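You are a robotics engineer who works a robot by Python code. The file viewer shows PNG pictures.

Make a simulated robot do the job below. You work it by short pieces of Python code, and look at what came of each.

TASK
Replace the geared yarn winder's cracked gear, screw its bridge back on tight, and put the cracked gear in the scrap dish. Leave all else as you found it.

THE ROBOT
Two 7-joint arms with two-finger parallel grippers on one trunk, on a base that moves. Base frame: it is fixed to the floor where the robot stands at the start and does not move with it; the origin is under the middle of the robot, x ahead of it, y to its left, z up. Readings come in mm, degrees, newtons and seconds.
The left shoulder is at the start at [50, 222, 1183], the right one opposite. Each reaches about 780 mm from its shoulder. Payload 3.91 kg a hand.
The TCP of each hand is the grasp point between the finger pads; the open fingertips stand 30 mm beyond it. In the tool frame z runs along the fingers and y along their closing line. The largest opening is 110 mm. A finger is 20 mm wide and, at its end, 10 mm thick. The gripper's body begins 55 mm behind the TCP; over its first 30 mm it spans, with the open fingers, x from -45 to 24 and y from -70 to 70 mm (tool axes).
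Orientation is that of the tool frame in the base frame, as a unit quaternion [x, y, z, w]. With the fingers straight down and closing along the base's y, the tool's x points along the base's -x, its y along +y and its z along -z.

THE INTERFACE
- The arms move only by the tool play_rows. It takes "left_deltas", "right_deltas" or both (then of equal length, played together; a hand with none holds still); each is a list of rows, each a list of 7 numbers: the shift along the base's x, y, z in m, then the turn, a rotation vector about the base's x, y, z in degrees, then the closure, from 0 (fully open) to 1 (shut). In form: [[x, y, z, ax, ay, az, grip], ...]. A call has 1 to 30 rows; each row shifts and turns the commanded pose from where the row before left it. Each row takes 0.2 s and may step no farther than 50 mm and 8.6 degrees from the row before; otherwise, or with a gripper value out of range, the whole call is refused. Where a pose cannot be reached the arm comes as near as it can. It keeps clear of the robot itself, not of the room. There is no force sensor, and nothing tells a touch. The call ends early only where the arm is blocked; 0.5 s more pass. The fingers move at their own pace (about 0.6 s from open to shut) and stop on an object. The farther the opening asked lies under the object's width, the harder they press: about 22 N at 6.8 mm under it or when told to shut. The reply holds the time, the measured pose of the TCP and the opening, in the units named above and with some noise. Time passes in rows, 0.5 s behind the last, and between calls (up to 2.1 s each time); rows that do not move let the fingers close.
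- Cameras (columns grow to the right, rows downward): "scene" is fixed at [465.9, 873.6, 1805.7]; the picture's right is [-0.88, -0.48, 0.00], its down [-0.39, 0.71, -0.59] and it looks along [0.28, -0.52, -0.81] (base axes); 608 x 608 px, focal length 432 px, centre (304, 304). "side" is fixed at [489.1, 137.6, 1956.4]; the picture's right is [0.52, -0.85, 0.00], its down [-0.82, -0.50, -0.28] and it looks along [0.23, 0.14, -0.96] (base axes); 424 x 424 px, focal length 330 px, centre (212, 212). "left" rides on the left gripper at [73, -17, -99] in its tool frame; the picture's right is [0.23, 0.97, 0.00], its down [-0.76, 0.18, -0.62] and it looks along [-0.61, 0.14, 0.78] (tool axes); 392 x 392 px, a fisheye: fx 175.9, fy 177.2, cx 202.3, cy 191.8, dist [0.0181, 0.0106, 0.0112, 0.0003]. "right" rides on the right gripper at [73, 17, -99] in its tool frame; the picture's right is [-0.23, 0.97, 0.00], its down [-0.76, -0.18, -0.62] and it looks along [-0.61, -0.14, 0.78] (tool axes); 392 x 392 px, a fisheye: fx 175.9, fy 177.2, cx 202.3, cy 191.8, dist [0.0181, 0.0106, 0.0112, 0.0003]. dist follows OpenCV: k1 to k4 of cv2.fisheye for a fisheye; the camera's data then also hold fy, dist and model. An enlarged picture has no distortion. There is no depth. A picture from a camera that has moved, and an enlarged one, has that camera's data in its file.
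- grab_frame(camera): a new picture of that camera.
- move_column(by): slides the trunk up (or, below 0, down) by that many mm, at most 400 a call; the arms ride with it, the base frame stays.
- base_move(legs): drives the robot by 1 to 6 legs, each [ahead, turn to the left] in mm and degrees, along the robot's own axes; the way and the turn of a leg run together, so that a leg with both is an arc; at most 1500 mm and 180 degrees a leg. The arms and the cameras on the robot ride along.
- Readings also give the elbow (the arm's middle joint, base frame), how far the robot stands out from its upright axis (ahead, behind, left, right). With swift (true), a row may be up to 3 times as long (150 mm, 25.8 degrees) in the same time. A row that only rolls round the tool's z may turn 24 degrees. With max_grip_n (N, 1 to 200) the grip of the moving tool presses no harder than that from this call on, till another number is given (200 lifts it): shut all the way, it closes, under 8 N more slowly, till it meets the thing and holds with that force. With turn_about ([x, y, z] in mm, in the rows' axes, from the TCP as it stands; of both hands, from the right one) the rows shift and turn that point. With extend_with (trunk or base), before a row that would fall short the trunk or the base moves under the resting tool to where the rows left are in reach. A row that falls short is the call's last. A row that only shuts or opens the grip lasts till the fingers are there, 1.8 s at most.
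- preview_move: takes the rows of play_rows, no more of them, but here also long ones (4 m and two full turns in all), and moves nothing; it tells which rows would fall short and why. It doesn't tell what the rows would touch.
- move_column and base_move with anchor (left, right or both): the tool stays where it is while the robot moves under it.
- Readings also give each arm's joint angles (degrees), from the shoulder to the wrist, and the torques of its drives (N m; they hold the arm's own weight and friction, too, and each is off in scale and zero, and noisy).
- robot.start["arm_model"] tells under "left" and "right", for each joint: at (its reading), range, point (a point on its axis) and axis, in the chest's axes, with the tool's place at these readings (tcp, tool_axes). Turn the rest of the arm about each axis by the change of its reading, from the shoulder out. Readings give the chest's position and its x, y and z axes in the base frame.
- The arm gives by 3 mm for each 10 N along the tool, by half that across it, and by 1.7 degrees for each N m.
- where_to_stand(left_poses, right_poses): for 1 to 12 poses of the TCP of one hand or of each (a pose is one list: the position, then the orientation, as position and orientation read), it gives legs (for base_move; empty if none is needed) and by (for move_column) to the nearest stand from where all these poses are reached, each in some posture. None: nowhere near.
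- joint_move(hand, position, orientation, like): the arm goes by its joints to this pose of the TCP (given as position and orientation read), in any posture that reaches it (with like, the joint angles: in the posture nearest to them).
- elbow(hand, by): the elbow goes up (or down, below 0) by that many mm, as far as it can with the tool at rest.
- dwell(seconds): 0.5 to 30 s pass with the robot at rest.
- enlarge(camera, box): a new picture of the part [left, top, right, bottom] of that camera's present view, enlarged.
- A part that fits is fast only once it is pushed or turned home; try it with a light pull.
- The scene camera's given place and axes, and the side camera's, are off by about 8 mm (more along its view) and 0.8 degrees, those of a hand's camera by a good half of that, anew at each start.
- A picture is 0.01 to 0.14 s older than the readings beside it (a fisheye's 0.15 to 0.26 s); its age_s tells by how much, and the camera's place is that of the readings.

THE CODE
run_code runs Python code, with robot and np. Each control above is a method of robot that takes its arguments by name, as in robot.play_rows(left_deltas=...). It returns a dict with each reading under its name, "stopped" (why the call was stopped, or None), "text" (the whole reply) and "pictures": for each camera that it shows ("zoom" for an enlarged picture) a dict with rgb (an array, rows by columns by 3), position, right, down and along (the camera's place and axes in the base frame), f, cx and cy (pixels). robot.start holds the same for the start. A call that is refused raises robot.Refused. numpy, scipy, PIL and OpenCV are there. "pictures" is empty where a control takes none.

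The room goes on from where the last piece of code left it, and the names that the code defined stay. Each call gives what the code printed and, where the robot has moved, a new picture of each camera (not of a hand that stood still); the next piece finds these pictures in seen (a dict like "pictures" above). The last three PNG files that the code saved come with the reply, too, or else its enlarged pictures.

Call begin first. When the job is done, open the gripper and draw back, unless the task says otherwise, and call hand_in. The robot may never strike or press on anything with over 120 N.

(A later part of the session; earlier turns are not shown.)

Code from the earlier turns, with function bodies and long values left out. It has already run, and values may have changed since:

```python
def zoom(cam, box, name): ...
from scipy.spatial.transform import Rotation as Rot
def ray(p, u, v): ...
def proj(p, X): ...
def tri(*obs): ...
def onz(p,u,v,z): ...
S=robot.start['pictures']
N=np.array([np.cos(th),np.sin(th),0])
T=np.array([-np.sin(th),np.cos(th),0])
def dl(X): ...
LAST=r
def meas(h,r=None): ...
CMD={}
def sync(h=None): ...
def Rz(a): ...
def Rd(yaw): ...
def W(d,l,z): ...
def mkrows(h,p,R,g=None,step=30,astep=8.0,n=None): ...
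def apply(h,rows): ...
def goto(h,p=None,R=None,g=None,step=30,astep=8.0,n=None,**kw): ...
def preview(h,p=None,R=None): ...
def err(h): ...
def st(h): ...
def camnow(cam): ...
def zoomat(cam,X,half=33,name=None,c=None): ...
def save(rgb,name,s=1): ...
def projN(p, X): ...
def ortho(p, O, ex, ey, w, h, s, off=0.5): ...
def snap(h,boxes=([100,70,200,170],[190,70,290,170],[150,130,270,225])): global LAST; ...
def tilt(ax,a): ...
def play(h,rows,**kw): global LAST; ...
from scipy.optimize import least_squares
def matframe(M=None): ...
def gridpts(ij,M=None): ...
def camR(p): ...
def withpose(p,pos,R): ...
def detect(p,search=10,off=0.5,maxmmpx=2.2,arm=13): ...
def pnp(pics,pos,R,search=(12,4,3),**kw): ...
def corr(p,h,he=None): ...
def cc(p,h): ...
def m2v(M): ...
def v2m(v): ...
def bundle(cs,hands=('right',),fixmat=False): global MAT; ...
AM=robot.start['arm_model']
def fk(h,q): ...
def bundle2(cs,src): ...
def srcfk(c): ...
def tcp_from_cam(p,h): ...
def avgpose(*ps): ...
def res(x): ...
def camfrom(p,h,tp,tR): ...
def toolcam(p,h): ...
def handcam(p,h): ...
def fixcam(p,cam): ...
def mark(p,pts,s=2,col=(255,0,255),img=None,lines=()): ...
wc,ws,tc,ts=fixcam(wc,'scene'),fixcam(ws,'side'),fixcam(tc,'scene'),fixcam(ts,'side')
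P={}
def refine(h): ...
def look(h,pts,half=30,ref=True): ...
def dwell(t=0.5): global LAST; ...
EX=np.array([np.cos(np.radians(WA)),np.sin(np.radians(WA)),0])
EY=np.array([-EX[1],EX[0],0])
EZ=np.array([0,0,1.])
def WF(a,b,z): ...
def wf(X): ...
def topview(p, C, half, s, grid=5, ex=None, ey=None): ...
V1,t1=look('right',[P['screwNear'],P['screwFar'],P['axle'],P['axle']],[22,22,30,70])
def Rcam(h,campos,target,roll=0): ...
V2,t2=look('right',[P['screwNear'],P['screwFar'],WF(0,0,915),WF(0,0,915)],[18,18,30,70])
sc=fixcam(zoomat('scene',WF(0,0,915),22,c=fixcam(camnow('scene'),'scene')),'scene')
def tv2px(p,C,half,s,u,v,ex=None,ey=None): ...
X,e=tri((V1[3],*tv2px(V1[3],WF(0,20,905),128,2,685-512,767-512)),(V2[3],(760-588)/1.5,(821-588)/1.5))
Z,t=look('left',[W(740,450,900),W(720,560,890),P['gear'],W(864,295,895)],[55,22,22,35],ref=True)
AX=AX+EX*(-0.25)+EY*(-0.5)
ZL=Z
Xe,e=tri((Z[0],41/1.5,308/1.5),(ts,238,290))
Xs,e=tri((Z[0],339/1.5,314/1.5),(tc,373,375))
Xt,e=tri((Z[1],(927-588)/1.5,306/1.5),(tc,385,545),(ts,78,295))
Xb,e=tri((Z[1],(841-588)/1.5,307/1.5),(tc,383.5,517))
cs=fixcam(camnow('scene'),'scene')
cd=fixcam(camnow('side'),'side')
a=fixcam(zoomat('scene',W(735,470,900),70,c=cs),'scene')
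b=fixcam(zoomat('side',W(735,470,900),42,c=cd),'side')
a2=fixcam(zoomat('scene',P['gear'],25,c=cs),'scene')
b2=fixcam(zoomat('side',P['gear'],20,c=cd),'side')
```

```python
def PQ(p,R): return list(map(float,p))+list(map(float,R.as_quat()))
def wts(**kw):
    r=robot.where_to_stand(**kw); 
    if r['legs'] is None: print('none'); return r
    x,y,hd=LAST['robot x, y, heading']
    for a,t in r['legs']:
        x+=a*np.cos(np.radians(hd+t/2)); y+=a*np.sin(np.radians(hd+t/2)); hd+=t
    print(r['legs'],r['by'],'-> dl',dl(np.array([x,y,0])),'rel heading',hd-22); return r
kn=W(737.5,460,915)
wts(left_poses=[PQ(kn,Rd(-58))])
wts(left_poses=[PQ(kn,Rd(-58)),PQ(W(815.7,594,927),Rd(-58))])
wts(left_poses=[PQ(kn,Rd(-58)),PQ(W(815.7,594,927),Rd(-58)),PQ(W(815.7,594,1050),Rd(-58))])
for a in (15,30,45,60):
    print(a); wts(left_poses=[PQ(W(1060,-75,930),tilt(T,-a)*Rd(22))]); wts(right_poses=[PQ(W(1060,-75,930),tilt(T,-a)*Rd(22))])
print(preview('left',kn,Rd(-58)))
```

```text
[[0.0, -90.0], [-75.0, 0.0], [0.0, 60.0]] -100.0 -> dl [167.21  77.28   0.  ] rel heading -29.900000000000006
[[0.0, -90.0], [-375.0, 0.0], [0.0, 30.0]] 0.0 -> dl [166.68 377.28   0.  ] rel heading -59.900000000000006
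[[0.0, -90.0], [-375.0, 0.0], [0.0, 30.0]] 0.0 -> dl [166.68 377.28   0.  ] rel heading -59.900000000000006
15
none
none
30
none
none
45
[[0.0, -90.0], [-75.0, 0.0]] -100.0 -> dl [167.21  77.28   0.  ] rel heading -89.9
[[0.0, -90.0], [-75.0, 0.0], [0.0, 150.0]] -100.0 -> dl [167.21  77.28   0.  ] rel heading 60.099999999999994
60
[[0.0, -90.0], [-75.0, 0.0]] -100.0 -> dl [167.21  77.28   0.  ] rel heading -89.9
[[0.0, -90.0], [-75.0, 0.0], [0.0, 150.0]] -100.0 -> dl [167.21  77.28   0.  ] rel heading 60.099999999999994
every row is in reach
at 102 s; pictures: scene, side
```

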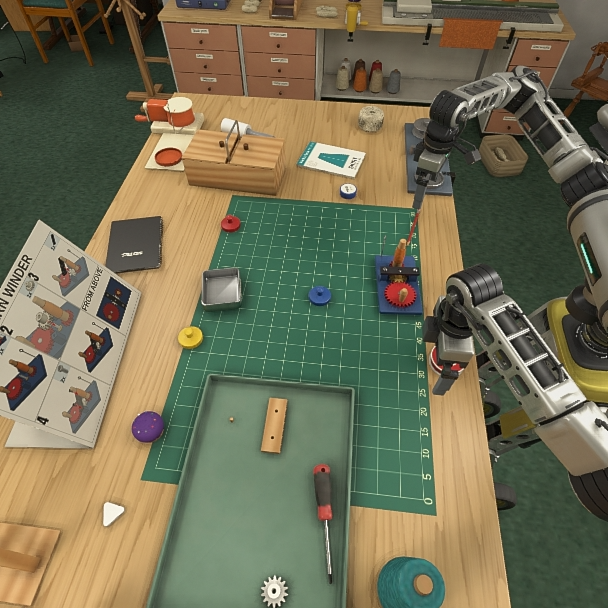

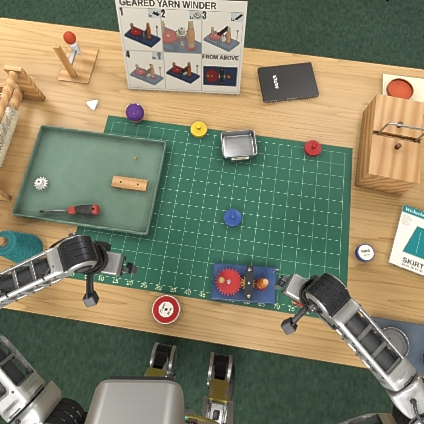

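```python
goto('left',W(500,200,1170),Rd(22)); goto('right',W(500,-200,1170),Rd(0))
def drive(legs):
    global LAST
    r=robot.base_move(legs=legs); LAST=r
    print('stopped',r['stopped'], r['robot x, y, heading'], dl(np.array(r['chest position'])), np.degrees(np.arctan2(r['chest axes'][0][1],r['chest axes'][0][0]))-22)
    dwell(1.0); sync(); return r
r=drive([[-70,0],[0,-90],[-460,0],[0,30]])
print(LAST['text'])
```

```text
stopped None [-74.6, 469.1, -39.4] [ 104.11  462.15 1182.  ] -61.188627797220526
t: 115.0
left_position: [309.7, 409.5, 1168.7]
left_orientation: [0.337, 0.942, -0.001, 0.0]
left_opening: 110.0
left_joint angles: [120.1, 53.5, -88.1, 117.6, 118.7, -104.1, 67.9]
left_joint torques: [12.21, -1.39, 3.77, -1.44, 0.05, 0.06, 0.05]
left_elbow: [375.7, 680.9, 1279.2]
right_position: [55.6, 99.9, 1171.4]
right_orientation: [0.51, 0.86, -0.001, -0.001]
right_opening: 110.0
right_joint angles: [128.9, 53.5, -98.0, 117.4, -58.8, 100.3, -92.8]
right_joint torques: [8.34, -2.79, 5.13, -1.53, 0.1, 0.08, 0.17]
right_elbow: [-203.9, -5.8, 1302.1]
trunk travel left (down, up): [-424.0, 59.0]
robot x, y, heading: [-74.6, 469.1, -39.4]
stands out: [384.0, 293.0, 509.0, 512.0]
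chest position: [-76.7, 467.4, 1182.0]
chest axes: [[0.7753, -0.6316, 0.0], [0.6316, 0.7753, 0.0], [0.0, 0.0, 1.0]]
at 115 s; pictures: scene, right, left, side
```

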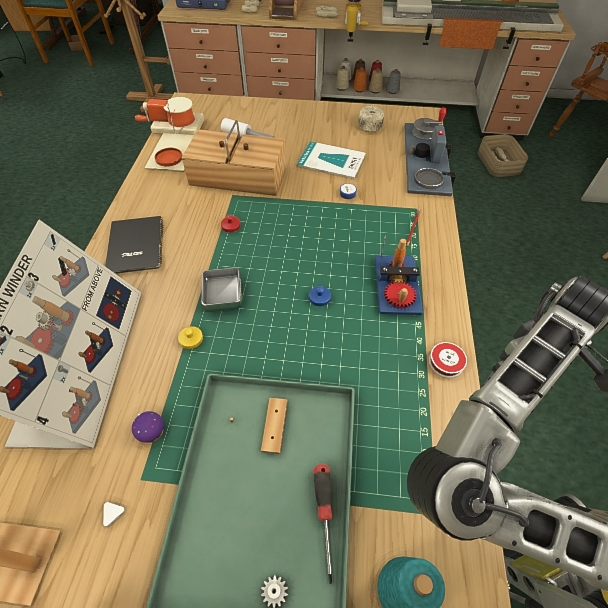

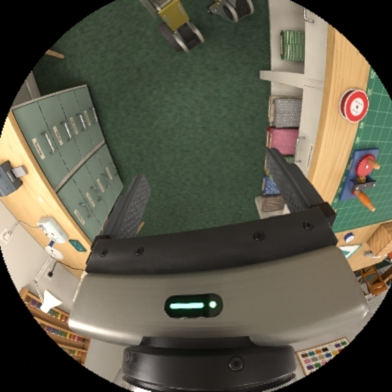

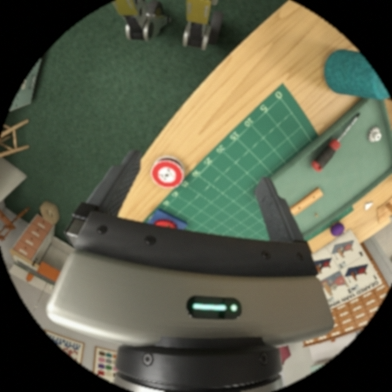

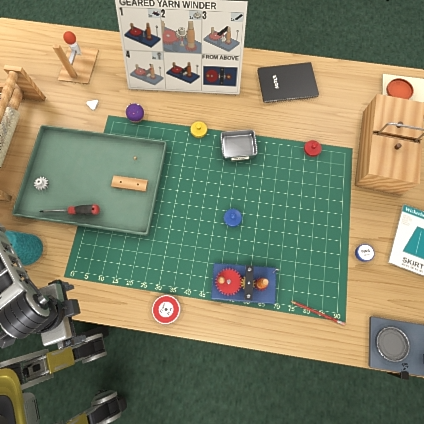

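```python
goto('left',W(720,440,1150),Rd(-58.2)); goto('left',W(737.5,460,1030),Rd(-58.2),g=0.55); dwell(1); st('left')
Z,t=look('left',[W(745,420,900),W(725,530,893),W(720,565,890),W(737,460,900)],[50,50,22,30])
print(t[0],t[2], t[0]-meas('left')[0])
save(np.vstack([np.hstack([mark(p,[],1.5) for p in Z[:2]]),np.hstack([mark(p,[],1.5) for p in Z[2:]])]),'a.png')
```

```text
left pos [ 463.3  635.3 1036.1] dl [ 667.55  415.48 1036.1 ] err [-48.18 -67.48   6.1 ] [ 0.04 -0.16  4.56] open 49.4 q [142.7, 99.3, -127.9, 111.1, 88.0, -106.0, -0.4] tq [6.44, -7.83, 4.42, 0.48, 0.03, 0.06, 0.02]
[ 463.2   633.76 1035.71] 6 [-0.1  -1.54 -0.39]
at 120 s; pictures: scene, left, side, a.png
```

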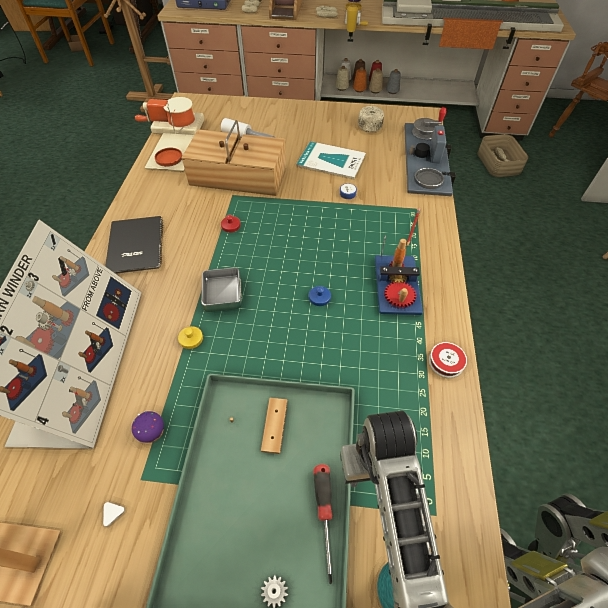

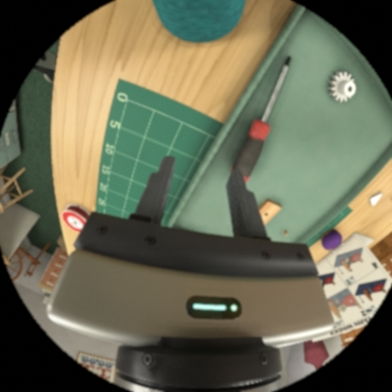

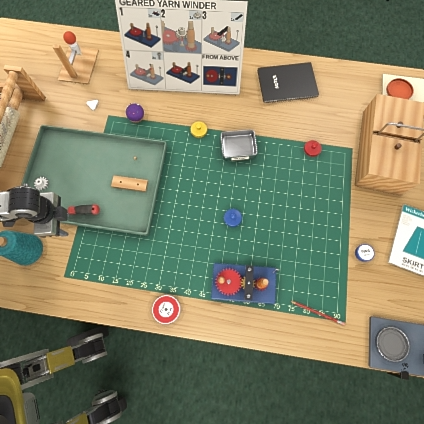

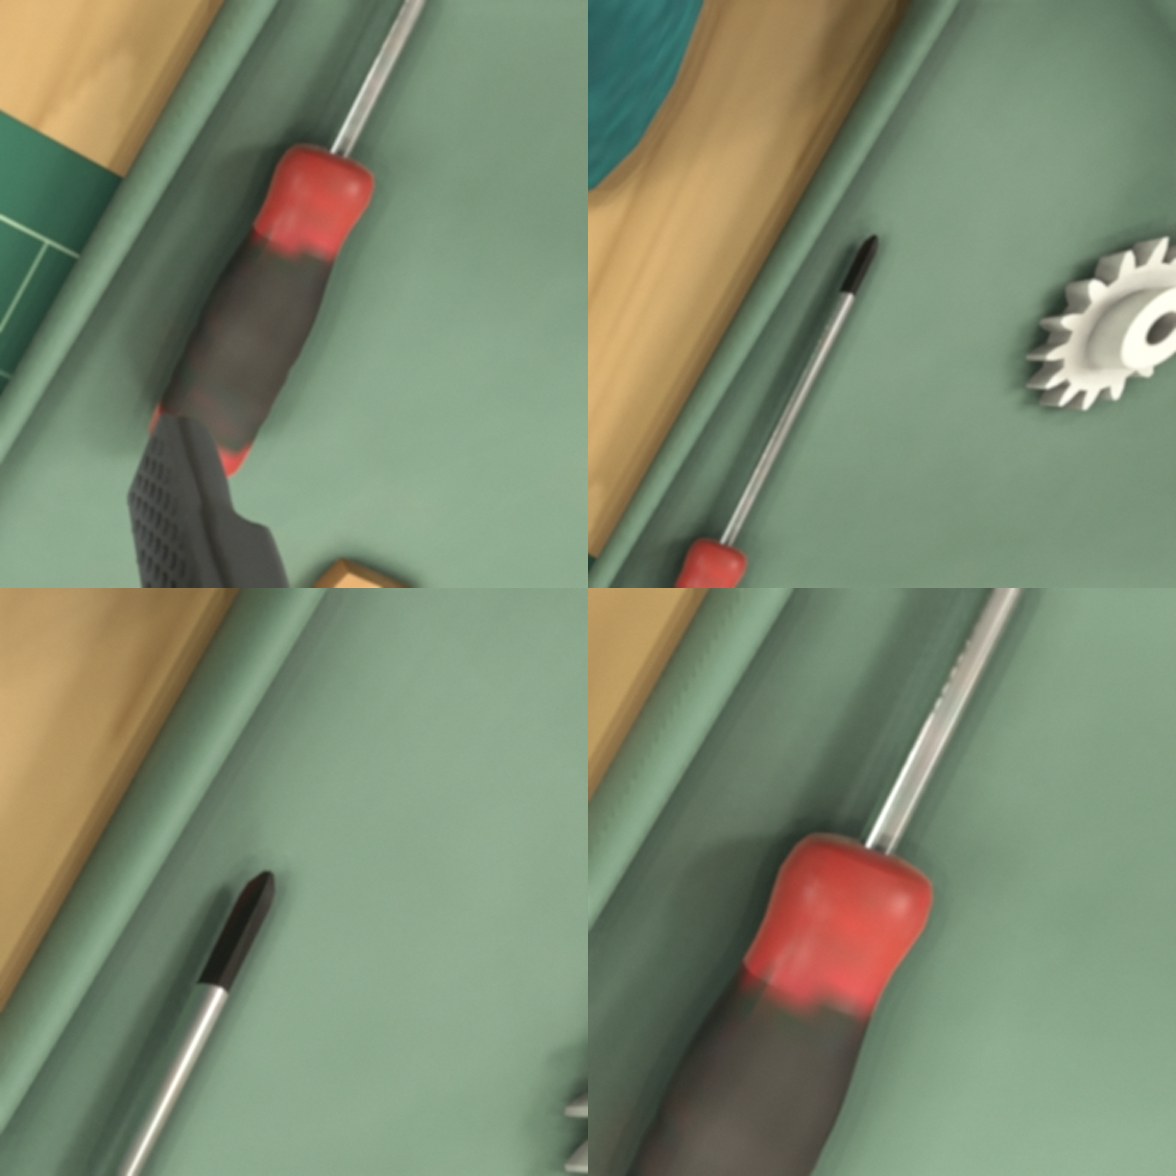

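```python
sync('left')
print(LAST['text'])
class Short(Exception): pass
STD=set(LAST.keys())|{'pictures'}
def play(h,rows,check=True,tol=7,atol=2.5,**kw):
    global LAST
    for i in range(0,len(rows),30):
        c=rows[i:i+30]
        if check:
            t=robot.preview_move(**{h+'_deltas':c})['text']
            if 'every row is in reach' not in t: raise Short('preview: '+t)
        r=robot.play_rows(**{h+'_deltas':c},**kw); LAST=r
        apply(h,c)
        extra=[l for l in r['text'].split('\n') if l.split(':')[0] not in STD]
        e=err(h)
        if extra: print('NOTE',extra)
        if r['stopped'] or np.linalg.norm(e[0])>tol or np.linalg.norm(e[1])>atol or any('short' in l for l in extra):
            print('ERR',e,r['stopped'])
            if r['stopped'] or extra: sync(h)
            raise Short(r['text'])
    return True
print(preview('left',W(720,440,1150),Rd(-58.2)))
print(preview('left',W(737.5,460,1030),Rd(-58.2)))
print(preview('left',W(737.5,460,915),Rd(-58.2)))
```

```text
t: 119.9
left_position: [463.3, 635.3, 1036.1]
left_orientation: [0.451, 0.892, 0.001, 0.001]
left_opening: 49.4
left_joint angles: [142.7, 99.3, -127.9, 111.1, 88.0, -106.0, -0.4]
left_joint torques: [6.44, -7.83, 4.42, 0.48, 0.03, 0.06, 0.02]
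left_elbow: [283.1, 846.0, 1147.2]
right_position: [55.6, 99.9, 1171.3]
right_orientation: [0.51, 0.86, -0.001, -0.001]
right_opening: 110.0
right_joint angles: [129.2, 53.5, -98.2, 117.3, -58.6, 100.3, -92.9]
right_joint torques: [7.94, -2.6, 5.28, -1.87, 0.12, 0.11, 0.18]
right_elbow: [-203.0, -8.1, 1302.7]
trunk travel left (down, up): [-424.0, 59.0]
robot x, y, heading: [-74.6, 469.1, -39.4]
stands out: [384.0, 293.0, 576.0, 512.0]
chest position: [-76.2, 467.5, 1180.8]
chest axes: [[0.7753, -0.6316, 0.0], [0.6316, 0.7753, 0.0], [0.0, 0.0, 1.0]]
every row is in reach
every row is in reach
every row is in reach
at 120 s; pictures: scene, side
```

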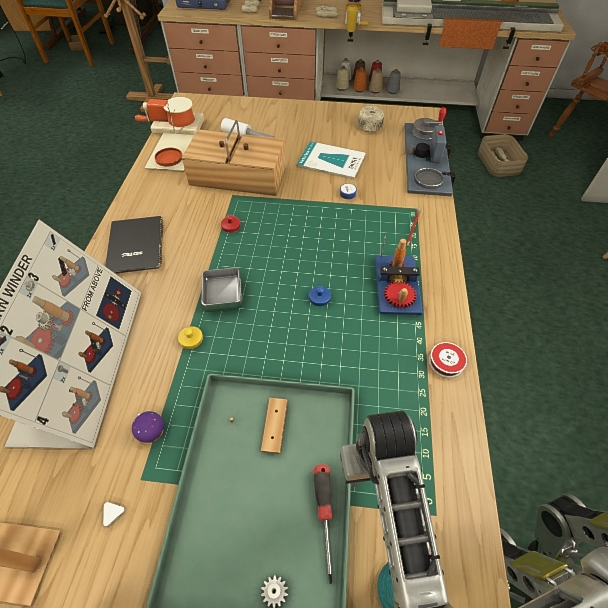

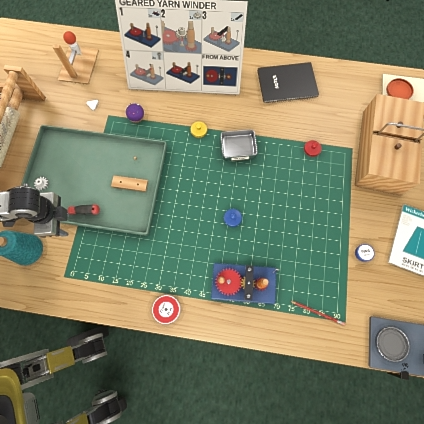

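```python
Ss,Sd=fixcam(S['scene'],'scene'),fixcam(S['side'],'side')
b=onz(Sd,24,248,880); print('cone base',dl(b), dl(onz(Ss,408,582,880)))
for z in (1000,1030,1060,1090): print(z,dl(onz(Ss,423,583,z)))
r=robot.elbow(hand='left',by=120); print(r['text']); dwell(); sync('left')
print(dl(np.array(LAST['left_elbow'])))
```

```text
cone base [591.19 589.73 880.  ] [578.51 550.77 880.  ]
1000 [ 578.22  559.81 1000.  ]
1030 [ 584.86  562.5  1030.  ]
1060 [ 591.5   565.18 1060.  ]
1090 [ 598.14  567.86 1090.  ]
t: 123.2
left_position: [463.1, 633.6, 1034.9]
left_orientation: [0.452, 0.892, 0.001, -0.001]
left_opening: 49.4
left_joint angles: [25.1, 108.1, -29.5, 111.1, 104.0, -81.2, -2.9]
left_joint torques: [6.61, 9.56, 4.37, -0.94, 0.12, 0.12, -0.03]
left_elbow: [267.6, 843.6, 1263.3]
right_position: [55.6, 99.9, 1171.3]
right_orientation: [0.51, 0.86, -0.002, -0.002]
right_opening: 110.0
right_joint angles: [128.8, 53.5, -98.1, 117.5, -58.8, 100.3, -92.7]
right_joint torques: [7.89, -2.4, 5.46, -1.49, 0.13, 0.08, 0.17]
right_elbow: [-203.5, -8.2, 1302.3]
trunk travel left (down, up): [-424.0, 59.0]
robot x, y, heading: [-74.6, 469.1, -39.4]
stands out: [384.0, 293.0, 570.0, 512.0]
chest position: [-76.8, 468.5, 1182.9]
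chest axes: [[0.7753, -0.6316, 0.0], [0.6316, 0.7753, 0.0001], [-0.0001, 0.0, 1.0]]
[ 564.13  681.93 1263.3 ]
at 124 s; pictures: scene, side
```

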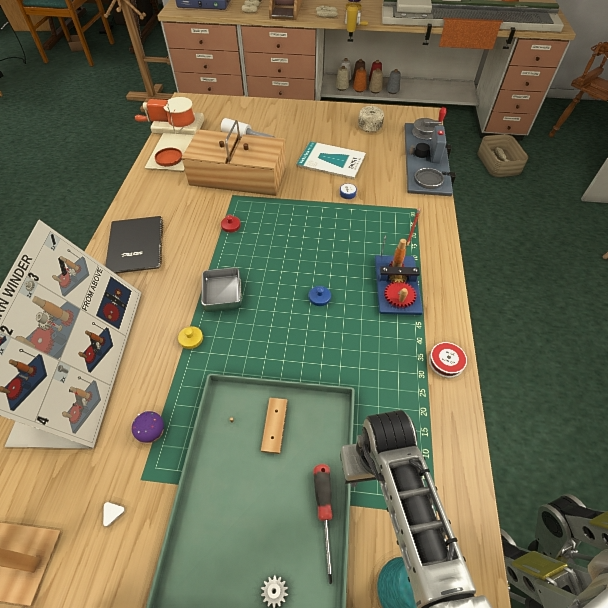

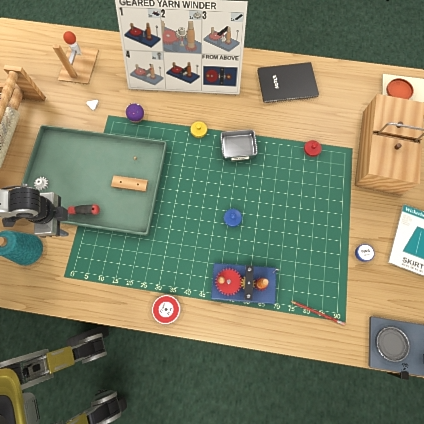

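```python
Xt,e=tri((ZL[1],(927-588)/1.5,306/1.5),(Z[2],270/1.5,(872-588)/1.5),(tc,385,545),(ts,78,295)); print('tip',dl(Xt),e)
def plane(p,a,b):
    o,d1=ray(p,*a); o,d2=ray(p,*b); n=np.cross(d1,d2); return o,n/np.linalg.norm(n)
def line_from_planes(pl,near):
    A=np.array([n for o,n in pl]); d=np.linalg.svd(A)[2][-1]
    X=np.linalg.lstsq(np.vstack([A,d]),np.append([n@o for o,n in pl],d@near),rcond=None)[0]
    return X,d,[round(float(n@(X-o)),2) for o,n in pl]
pl=[plane(Z[1],((727-588)/1.5,543/1.5),((847-588)/1.5,293/1.5)),plane(tc,(373,375),(383.5,517)),plane(ts,(153,292.3),(90,294.8)),plane(ZL[0],(339/1.5,314/1.5),(577/1.5,315.5/1.5))]
X,d,e=line_from_planes(pl,Xs); d=d*np.sign(d@T); print(dl(X),dl(d),e,np.degrees(np.arcsin(d[2])),np.degrees(np.arctan2(d[1],d[0])))
goto('left',W(737.5,460,1020),Rd(-58.2),step=20); dwell(); st('left'); print(dl(np.array(LAST['left_elbow'])))
Z2,t=look('left',[W(745,420,900),W(725,530,893),W(720,565,890),W(737,460,900)],[50,50,22,30])
print(t[0],t[2], t[0]-meas('left')[0])
ln=[[X-d*105,X+d*102]]
save(np.vstack([np.hstack([mark(p,[X,X-d*103,X+d*102],1.5,lines=ln) for p in Z2[:2]]),np.hstack([mark(p,[X],1.5,lines=ln) for p in Z2[2:]])]),'a.png')
```

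```text
tip [717.8  571.8  889.56] [0.46, 0.82, 0.12, 0.8]
[735.42 471.72 898.62] [-0.17  0.98 -0.09] [0.17, 0.08, -0.3, 0.06] -4.9960005072833225 122.10798991547442
NOTE ["left joints allow a turn about the tool's z of: [150.0, -230.0]"]
left pos [ 512.7  704.1 1022. ] dl [ 739.13  460.77 1022.  ] err [1.22 1.32 2.  ] [-0.14  0.21  0.3 ] open 49.4 q [27.1, 108.0, -38.1, 95.7, 105.5, -79.0, -24.2] tq [5.19, 10.76, 4.51, -0.68, 0.04, 0.0, 0.05]
[ 565.91  684.45 1260.9 ]
[ 512.22  703.08 1021.75] 3 [-0.48 -1.02 -0.25]
at 126 s; pictures: scene, left, side, a.png
```

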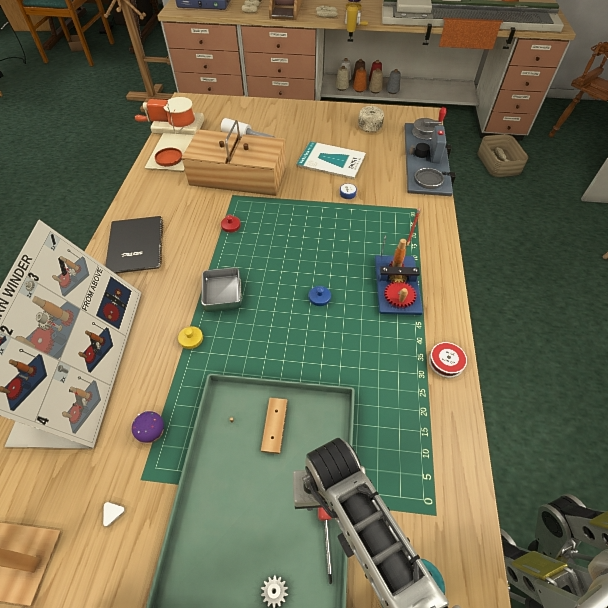

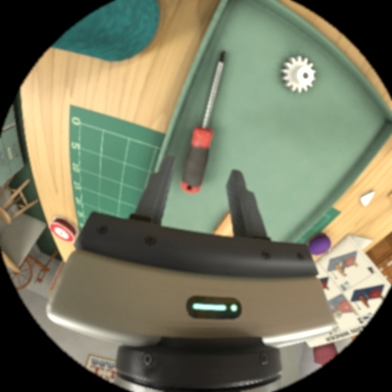

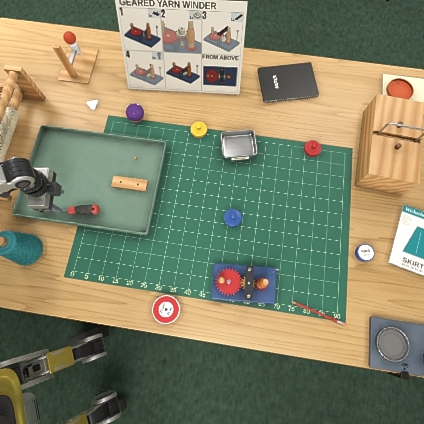

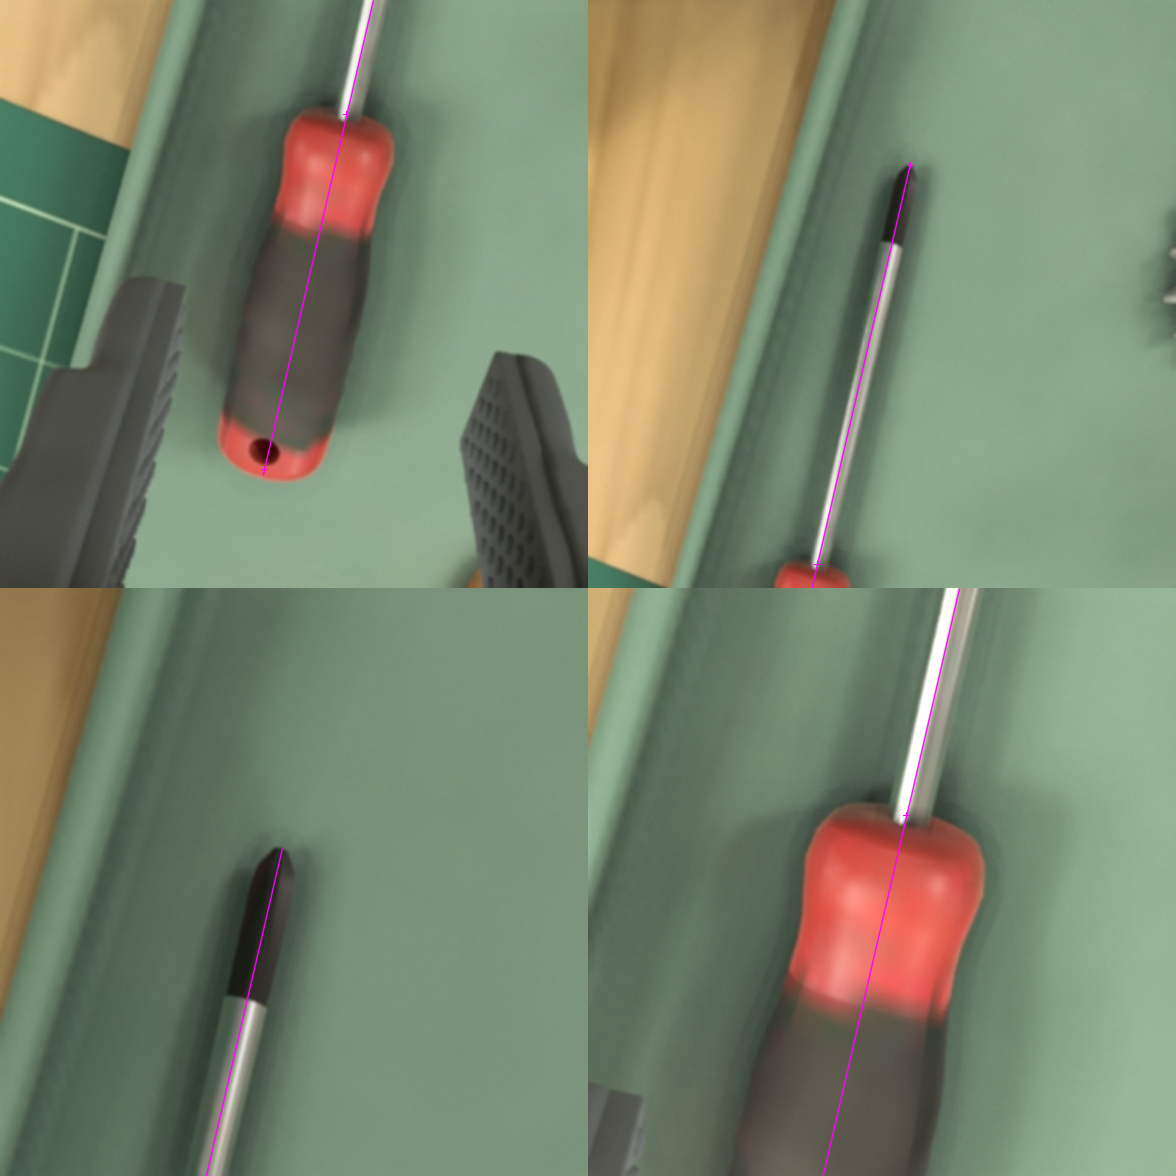

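```python
STD|={"left joints allow a turn about the tool's z of","right joints allow a turn about the tool's z of"}
SD0=(X.copy(),d.copy())
def Rxz(x,z):
    x=np.array(x,float); x/=np.linalg.norm(x); z=np.array(z,float); z=z-x*(z@x); z/=np.linalg.norm(z)
    return Rot.from_matrix(np.array([x,np.cross(z,x),z]).T)
Rg=Rxz(d,[0,0,-1]); zg=Rg.apply([0,0,1]); Pg=X-d*17-zg*21
OFF={'left':np.zeros(3),'right':np.zeros(3)}
OFF['left']=(t[0]+meas('left')[0])/2-CMD['left'][0]; print(OFF)
def go(h,p=None,R=None,g=None,**kw):
    return goto(h,None if p is None else np.array(p)-OFF[h],R,g,**kw)
go('left',Pg-zg*45,Rg,g=1-42/110,step=20); dwell(); st('left'); print(meas('left')[0]-(Pg-zg*45))
go('left',Pg,Rg,step=8); dwell(); st('left'); print(meas('left')[0]-Pg)
Z2,t=look('left',[X-d*17],[45],ref=False); save(mark(Z2[0],[X],2,lines=ln),'a.png')
```

```text
{'left': array([0.98, 0.81, 1.87]), 'right': array([0., 0., 0.])}
left pos [510.5 703.4 964.8] dl [736.83 460.94 964.8 ] err [0.37 0.83 0.82] [0.03 0.27 0.09] open 42.4 q [28.3, 107.6, -49.5, 97.8, 106.0, -64.4, -25.6] tq [5.47, 10.76, 4.38, -0.75, 0.06, 0.06, 0.05]
[-0.61  0.02 -1.05]
left pos [511.8 698.  919.2] dl [736.01 455.45 919.2 ] err [-0.41 -1.25  0.05] [0.02 0.27 0.19] open 42.4 q [25.9, 102.6, -51.9, 95.9, 102.2, -59.6, -24.3] tq [5.97, 11.03, 4.39, -0.29, 0.06, 0.13, 0.02]
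[-1.39 -2.06 -1.82]
at 129 s; pictures: scene, left, side, a.png
```

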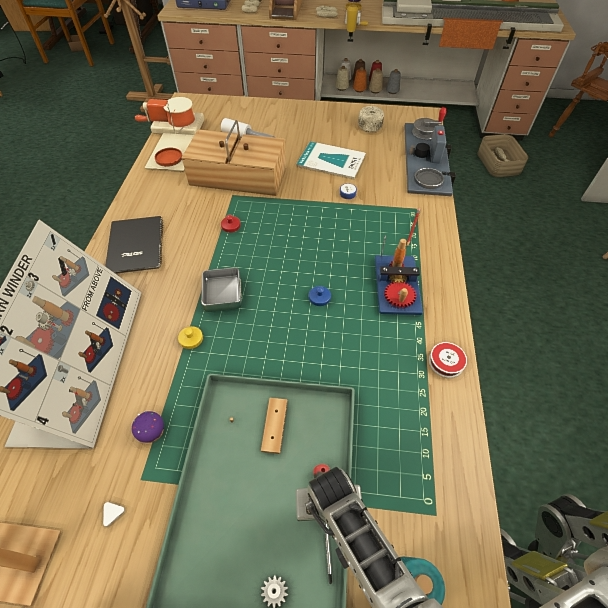

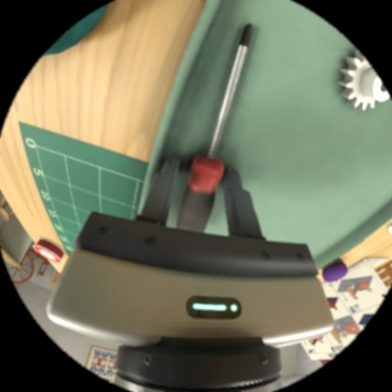

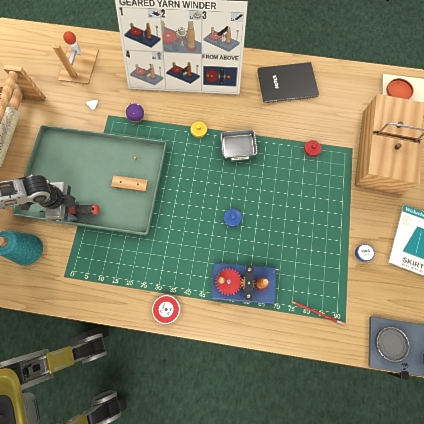

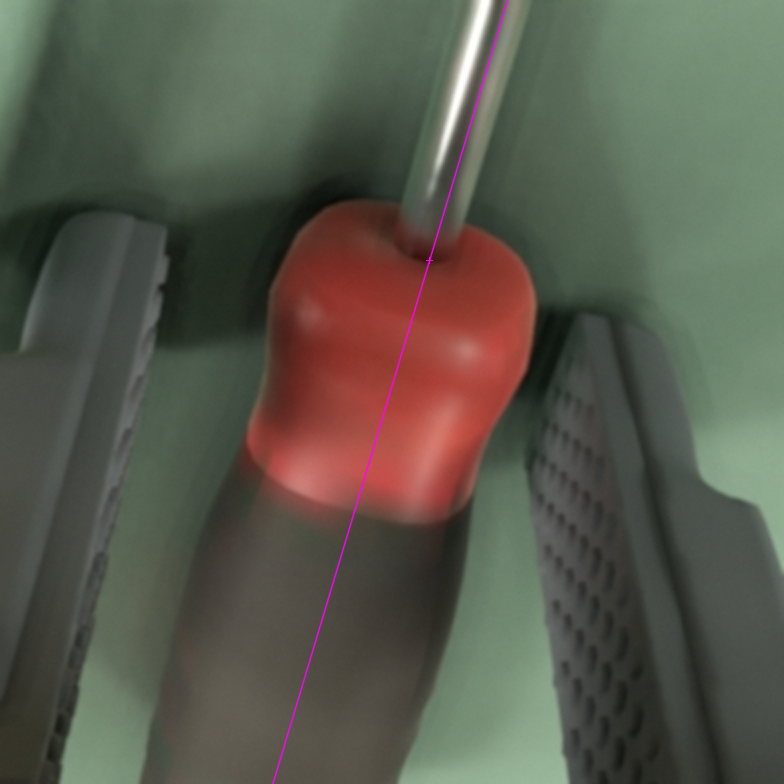

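```python
OFF['left']=np.array([0.,-0.2,0.6])
go('left',Pg); 
def grip(h,g,n=1,**kw):
    return play(h,[[0,0,0,0,0,0,float(g)]]*n,check=False,**kw)
grip('left',1.0,2); st('left')
GRASP_SD=(Pg.copy(),Rg)
go('left',Pg+EZ*30,step=8); dwell(); st('left')
go('left',Pg+EZ*130,step=20); dwell(); st('left')
c=toolcam(camnow('left'),'left')
za=toolcam(zoomat('left',[60,0,21],70,c=c),'left')
save(mark(za,[[17,0,21],[119,0,21]],2,lines=[[[-80,0,21],[119,0,21]]]),'a.png')
```

```text
left pos [514.8 699.3 919.4] dl [739.28 455.53 919.4 ] err [ 1.61 -0.96 -1.02] [0.02 0.27 0.19] open 26.5 q [26.0, 102.7, -51.8, 95.6, 102.3, -59.8, -24.6] tq [5.83, 10.37, 4.28, -0.36, 0.13, 0.29, 0.03]
left pos [513.7 698.9 951.3] dl [738.11 455.57 951.3 ] err [ 0.51 -1.36  0.88] [-0.03  0.17  0.19] open 26.5 q [27.5, 105.5, -49.8, 96.8, 104.4, -63.4, -25.0] tq [5.44, 10.24, 4.71, -0.69, 0.05, 0.19, 0.05]
left pos [ 514.1  699.3 1051.4] dl [ 738.63  455.79 1051.4 ] err [ 0.91 -0.96  0.98] [-0.03  0.17  0.19] open 26.5 q [31.1, 110.9, -38.7, 96.2, 109.5, -78.3, -25.9] tq [4.99, 9.67, 4.7, -1.09, 0.09, 0.18, 0.05]
at 134 s; pictures: scene, left, side, a.png
```

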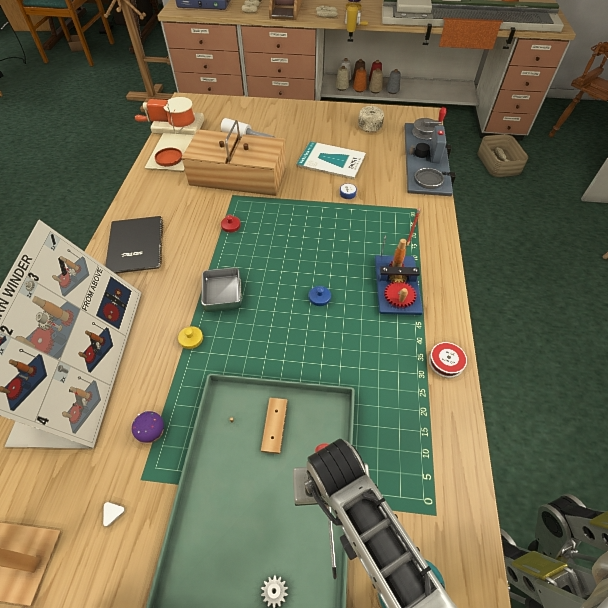

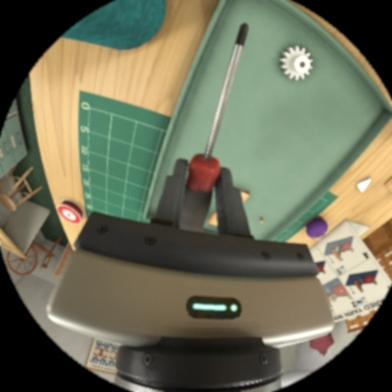

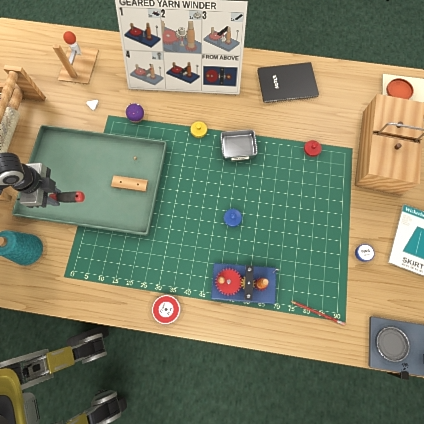

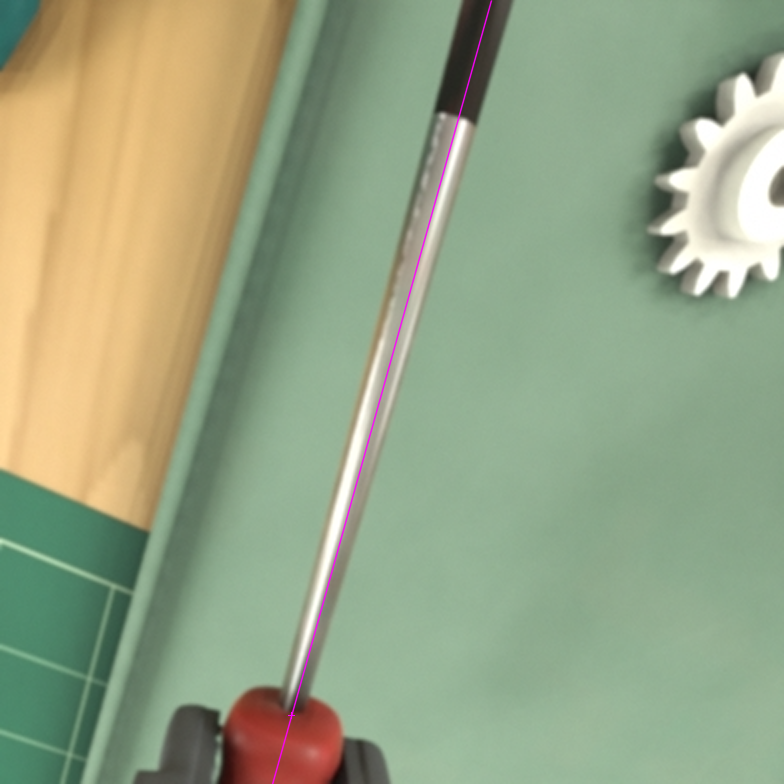

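```python
def RB(a,l,z):
    c=np.array(LAST['chest position']); ax=np.array(LAST['chest axes']); p=c+a*ax[0]+l*ax[1]; p[2]=z; return p
def rb(X):
    c=np.array(LAST['chest position']); ax=np.array(LAST['chest axes']); return np.array([(X-c)@ax[0],(X-c)@ax[1],X[2]])
def HD(): return np.degrees(np.arctan2(LAST['chest axes'][0][1],LAST['chest axes'][0][0]))
go('left',W(720,360,1100),step=20); st('left')
go('left',RB(420,200,1100),step=12); st('left'); print(rb(np.array(LAST['left_elbow'])))
```

```text
left pos [ 534.   603.2 1100.7] dl [ 721.08  359.24 1100.7 ] err [ 1.29 -0.5   1.3 ] [-0.13  0.23  0.18] open 26.5 q [-8.8, 107.7, 12.2, 91.7, 108.9, -87.4, -13.2] tq [10.01, 10.64, 4.72, -0.85, -0.01, 0.1, 0.08]
left pos [ 375.3  357.9 1100.3] dl [ 482.04  191.25 1100.3 ] err [0.75 0.41 0.9 ] [-0.03  0.17  0.19] open 26.5 q [-38.4, 139.5, 44.8, 109.5, 121.3, -69.6, 31.0] tq [14.89, 2.47, 4.01, -2.05, 0.02, 0.29, 0.05]
[ 206.99  405.49 1357.7 ]
at 141 s; pictures: scene, left, side
```

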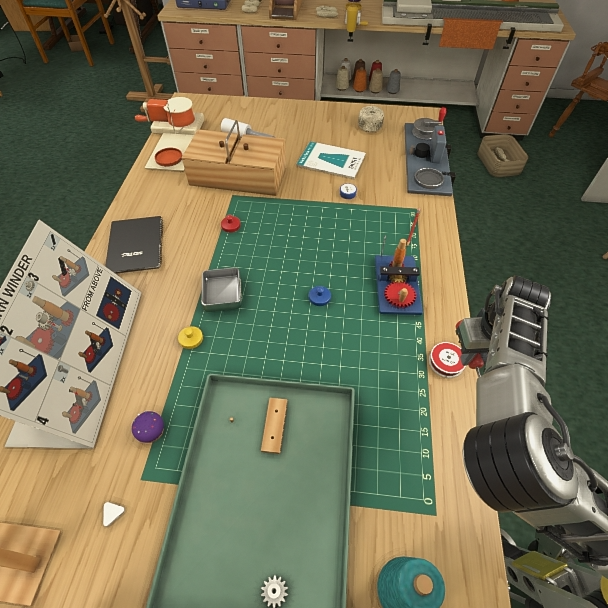

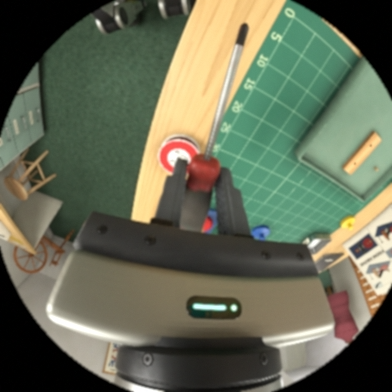

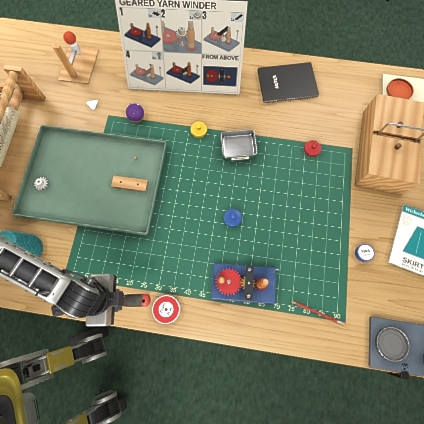

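```python
def fkall(h,q):
    m=AM[h]; out=[]; p0=np.zeros(3); R=Rot.identity()
    pts=[]
    for k in range(7):
        o=p0+R.apply(m['point'][k]); a=R.apply(np.array(m['axis'][k])/np.linalg.norm(m['axis'][k])); pts.append(o)
        Q=Rot.from_rotvec(a*(q[k]-m['at'][k]),degrees=True); p0=o+Q.apply(p0-o); R=Q*R
    return p0+R.apply(m['tcp']),R*Rot.from_matrix(np.array(m['tool_axes']).T),np.array(pts)
def chest():
    return np.array(LAST['chest position']),Rot.from_matrix(np.array(LAST['chest axes']).T)
def fkw(h,q,ch=None):
    c,Rc=ch or chest(); p,R,pts=fkall(h,q); return c+Rc.apply(p),Rc*R,c+Rc.apply(pts)
def ik(h,p,R,seed,ch=None,w=0.02):
    rg=np.array(AM[h]['range']); seed=np.clip(np.array(seed,float),rg[:,0]+1,rg[:,1]-1)
    def res(q):
        a,b,_=fkw(h,q,ch); return np.concatenate([a-p,(b*R.inv()).as_rotvec(degrees=True)*5,(q-seed)*w])
    s=least_squares(res,seed,bounds=(rg[:,0],rg[:,1])); return s.x,np.abs(s.fun[:6]).max()
hd=HD(); q0=np.array(LAST['left_joint angles'])
pt=RB(400,180,1170); Rt=Rd(hd-19)
q1,e=ik('left',pt,Rt,[120,50,-90,117,118,-100,40]); print(q1,e)
for f in np.linspace(0,1,11):
    p,R,pts=fkw('left',q0+(q1-q0)*f); print(rb(p),dl(p),dl(p+R.apply([119,0,21])),R.apply([0,0,1]),dl(pts[3]))
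```

```text
[ 119.28   44.4   -93.13  103.39  114.62 -101.83   41.99] 0.0013692066063981656
[ 419.97  199.67 1100.48] [ 482.23  191.69 1100.48] [ 461.14  306.52 1069.31] [ 0.04 -0.07 -1.  ] [ 559.41  476.72 1358.76]
[ 417.64  291.67 1138.21] [ 561.69  238.08 1138.21] [ 513.07  341.28 1098.34] [ 0.12 -0.11 -0.99] [ 562.12  552.34 1360.3 ]
[ 396.48  359.65 1153.17] [ 611.04  289.4  1153.17] [ 540.09  376.92 1109.49] [ 0.12 -0.18 -0.98] [ 563.78  615.89 1335.75]
[ 375.38  396.6  1145.29] [ 633.24  325.7  1145.29] [ 546.88  399.81 1104.65] [ 0.07 -0.28 -0.96] [ 568.13  657.77 1292.51]
[ 366.72  401.15 1125.45] [ 633.05  335.49 1125.45] [ 538.88  403.76 1092.67] [-0.02 -0.39 -0.92] [ 577.15  672.35 1241.81]
[ 372.25  377.45 1107.59] [ 614.95  319.22 1107.59] [ 520.85  391.   1083.2 ] [-0.13 -0.47 -0.87] [ 590.48  659.21 1196.36]
[ 385.36  334.1  1101.21] [ 583.29  286.83 1101.21] [ 497.07  369.28 1081.99] [-0.24 -0.49 -0.84] [ 605.42  623.14 1167.56]
[ 397.21  282.26 1108.06] [ 543.6   251.45 1108.06] [ 472.06  347.09 1089.69] [-0.31 -0.43 -0.85] [ 617.58  573.04 1163.07]
[ 402.62  233.46 1124.09] [ 503.45  223.17 1124.09] [ 450.78  330.07 1104.08] [-0.31 -0.31 -0.9 ] [ 621.8   520.01 1185.33]
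[ 402.26  197.33 1144.81] [ 471.63  206.07 1144.81] [ 437.7   320.06 1123.49] [-0.21 -0.16 -0.96] [ 613.4   474.95 1231.19]
[ 400.  180. 1170.] [ 455.36  199.67 1170.  ] [ 435.04  316.92 1149.  ] [ 0. -0. -1.] [ 589.14  446.53 1292.79]
at 141 s; pictures: none, as the robot has not moved
```

```python
LAST=robot.move_column(by=55); dwell(); sync()
def jmove(h,p,R,like):
    global LAST
    LAST=robot.joint_move(hand=h,position=list(map(float,p)),orientation=list(map(float,R.as_quat())),like=list(map(float,like)))
    print('jm stopped',LAST['stopped']); dwell(); CMD[h][0]=np.array(p,float); CMD[h][1]=R; OFF[h]=np.zeros(3); st(h)
jmove('left',pt+EZ*55,Rt,q1)
r=drive([[0,45]])
LAST=robot.move_column(by=-55); dwell(); sync(); OFF={'left':np.zeros(3),'right':np.zeros(3)}
print(LAST['text'])
```

```text
Traceback (most recent call last):
  File "code37", line 7, in <module>
    jmove('left',pt+EZ*55,Rt,q1)
    ~~~~~^^^^^^^^^^^^^^^^^^^^^^^
  File "code37", line 5, in jmove
    LAST=robot.joint_move(hand=h,position=list(map(float,p)),orientation=list(map(float,R.as_quat())),like=list(map(float,like)))
Refused: it found no way there; nothing moved
at 143 s; pictures: scene, right, left, side
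```

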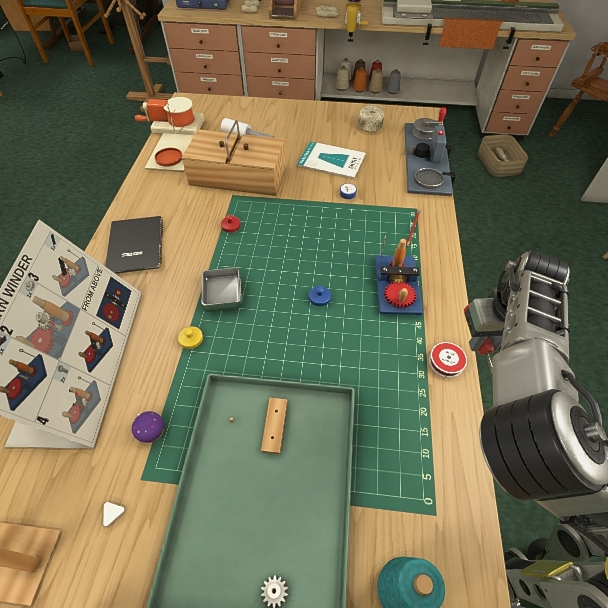

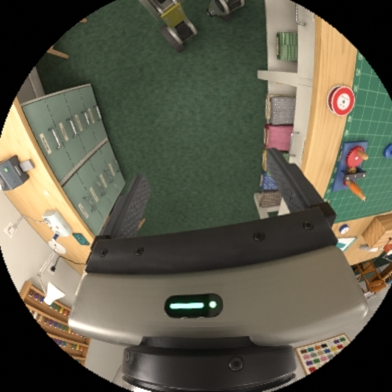

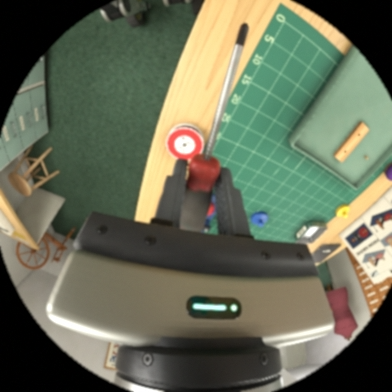

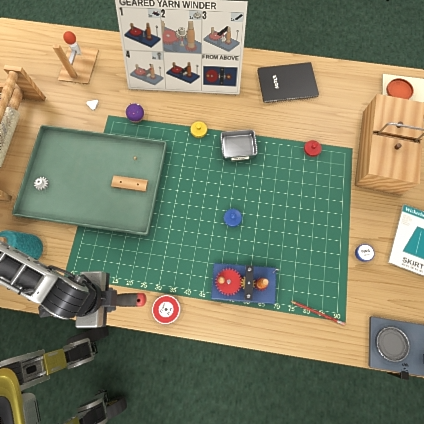

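```python
q0=np.array(LAST['left_joint angles'])
pt=RB(420,290,1190)
q1,e=ik('left',pt,Rt,[120,50,-90,105,118,-100,40]); print(q1,e)
for f in np.linspace(0,1,6):
    p,R,pts=fkw('left',q0+(q1-q0)*f); print(rb(p),dl(p),dl(p+R.apply([119,0,21])),R.apply([0,0,1]),dl(pts[3]))
jmove('left',pt,Rt,q1)
```

```text
[ 116.03   59.11  -96.27  101.24  106.38 -103.13   24.28] 0.0018256040310120625
[ 419.9   199.93 1154.77] [ 482.5   191.27 1154.77] [ 461.66  306.14 1123.56] [ 0.04 -0.07 -1.  ] [ 559.35  476.45 1412.63]
[ 398.59  367.89 1208.87] [ 619.37  290.94 1208.87] [ 556.98  384.49 1164.63] [ 0.16 -0.12 -0.98] [ 558.21  608.56 1401.45]
[ 357.92  435.79 1182.71] [ 659.23  359.31 1182.71] [ 574.12  435.28 1142.88] [ 0.07 -0.26 -0.96] [ 565.97  677.5  1322.3 ]
[ 368.01  403.76 1140.23] [ 636.05  335.03 1140.23] [ 554.19  419.04 1111.22] [-0.11 -0.37 -0.92] [ 591.34  657.46 1245.42]
[ 400.45  331.17 1142.54] [ 588.1   271.6  1142.54] [ 534.51  376.73 1116.48] [-0.19 -0.27 -0.94] [ 617.07  579.95 1236.07]
[ 420.  290. 1190.] [ 561.46  234.62 1190.  ] [ 541.14  351.87 1169.  ] [ 0.  0. -1.] [ 612.57  509.77 1309.11]
Traceback (most recent call last):
  File "code38", line 7, in <module>
    jmove('left',pt,Rt,q1)
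    ~~~~~^^^^^^^^^^^^^^^^^
  File "code37", line 5, in jmove
    LAST=robot.joint_move(hand=h,position=list(map(float,p)),orientation=list(map(float,R.as_quat())),like=list(map(float,like)))
Refused: it found no way there; nothing moved
at 143 s; pictures: scene, side
```

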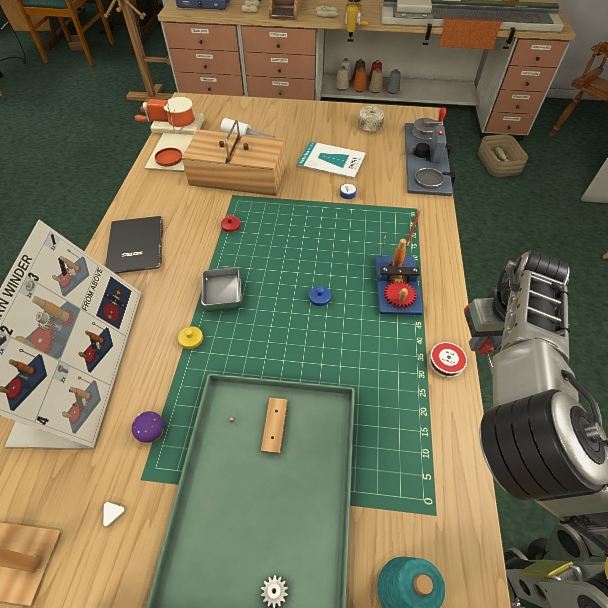

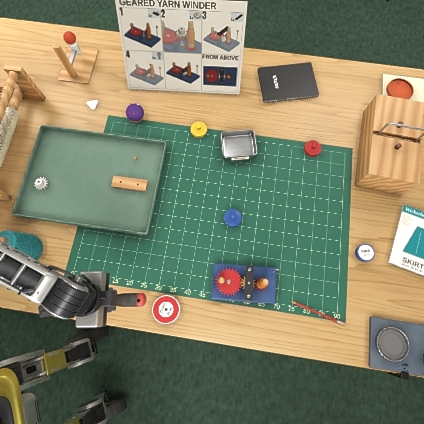

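```python
go('left',RB(370,440,1150),Rt,step=12); dwell(); st('left'); print(dl(np.array(LAST['left_elbow'])))
q0=np.array(LAST['left_joint angles'])
pt=RB(410,400,1160)
q1,e=ik('left',pt,Rt,[110,75,-96,100,106,-100,10]); print(q1,e)
for f in np.linspace(0,1,6):
    p,R,pts=fkw('left',q0+(q1-q0)*f); print(rb(p),dl(p),dl(p+R.apply([119,0,21])),R.apply([0,0,1]),dl(pts[3]))
jmove('left',pt,Rt,q1)
```

```text
left pos [ 488.4  577.  1147.8] dl [ 668.98  352.03 1147.8 ] err [-0.26  1.06 -1.6 ] [0.17 0.3  0.27] open 26.5 q [-20.6, 103.0, 30.3, 101.6, 103.8, -96.6, -0.9] tq [9.79, 9.12, 4.75, -0.54, 0.03, 0.03, 0.05]
[ 594.77  627.49 1302.2 ]
[ 112.64   72.73  -96.22   97.2    98.7  -104.42    6.2 ] 0.0007246104252089935
[ 370.21  440.51 1148.59] [ 669.26  350.73 1148.59] [ 648.73  468.04 1128.09] [-0.  0. -1.] [ 596.52  626.89 1301.94]
[ 349.5   467.65 1136.85] [ 683.05  381.97 1136.85] [ 646.29  494.62 1113.14] [-0.04 -0.06 -1.  ] [ 589.9   654.49 1275.75]
[ 350.06  462.36 1117.86] [ 678.68  378.93 1117.86] [ 636.21  489.21 1092.63] [-0.09 -0.13 -0.99] [ 592.63  654.67 1244.3 ]
[ 369.05  436.72 1110.71] [ 665.38  349.93 1110.71] [ 627.15  461.7  1085.25] [-0.12 -0.15 -0.98] [ 602.62  631.2  1227.2 ]
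[ 393.19  409.67 1124.8 ] [ 653.32  315.74 1124.8 ] [ 625.03  430.67 1100.48] [-0.1  -0.11 -0.99] [ 613.15  597.85 1237.22]
[ 410.01  400.   1160.  ] [ 652.97  296.34 1160.  ] [ 632.65  413.59 1139.  ] [ 0. -0. -1.] [ 615.63  572.7  1275.34]
Traceback (most recent call last):
  File "code39", line 8, in <module>
    jmove('left',pt,Rt,q1)
    ~~~~~^^^^^^^^^^^^^^^^^
  File "code37", line 5, in jmove
    LAST=robot.joint_move(hand=h,position=list(map(float,p)),orientation=list(map(float,R.as_quat())),like=list(map(float,like)))
Refused: it found no way there; nothing moved
at 148 s; pictures: scene, left, side
```

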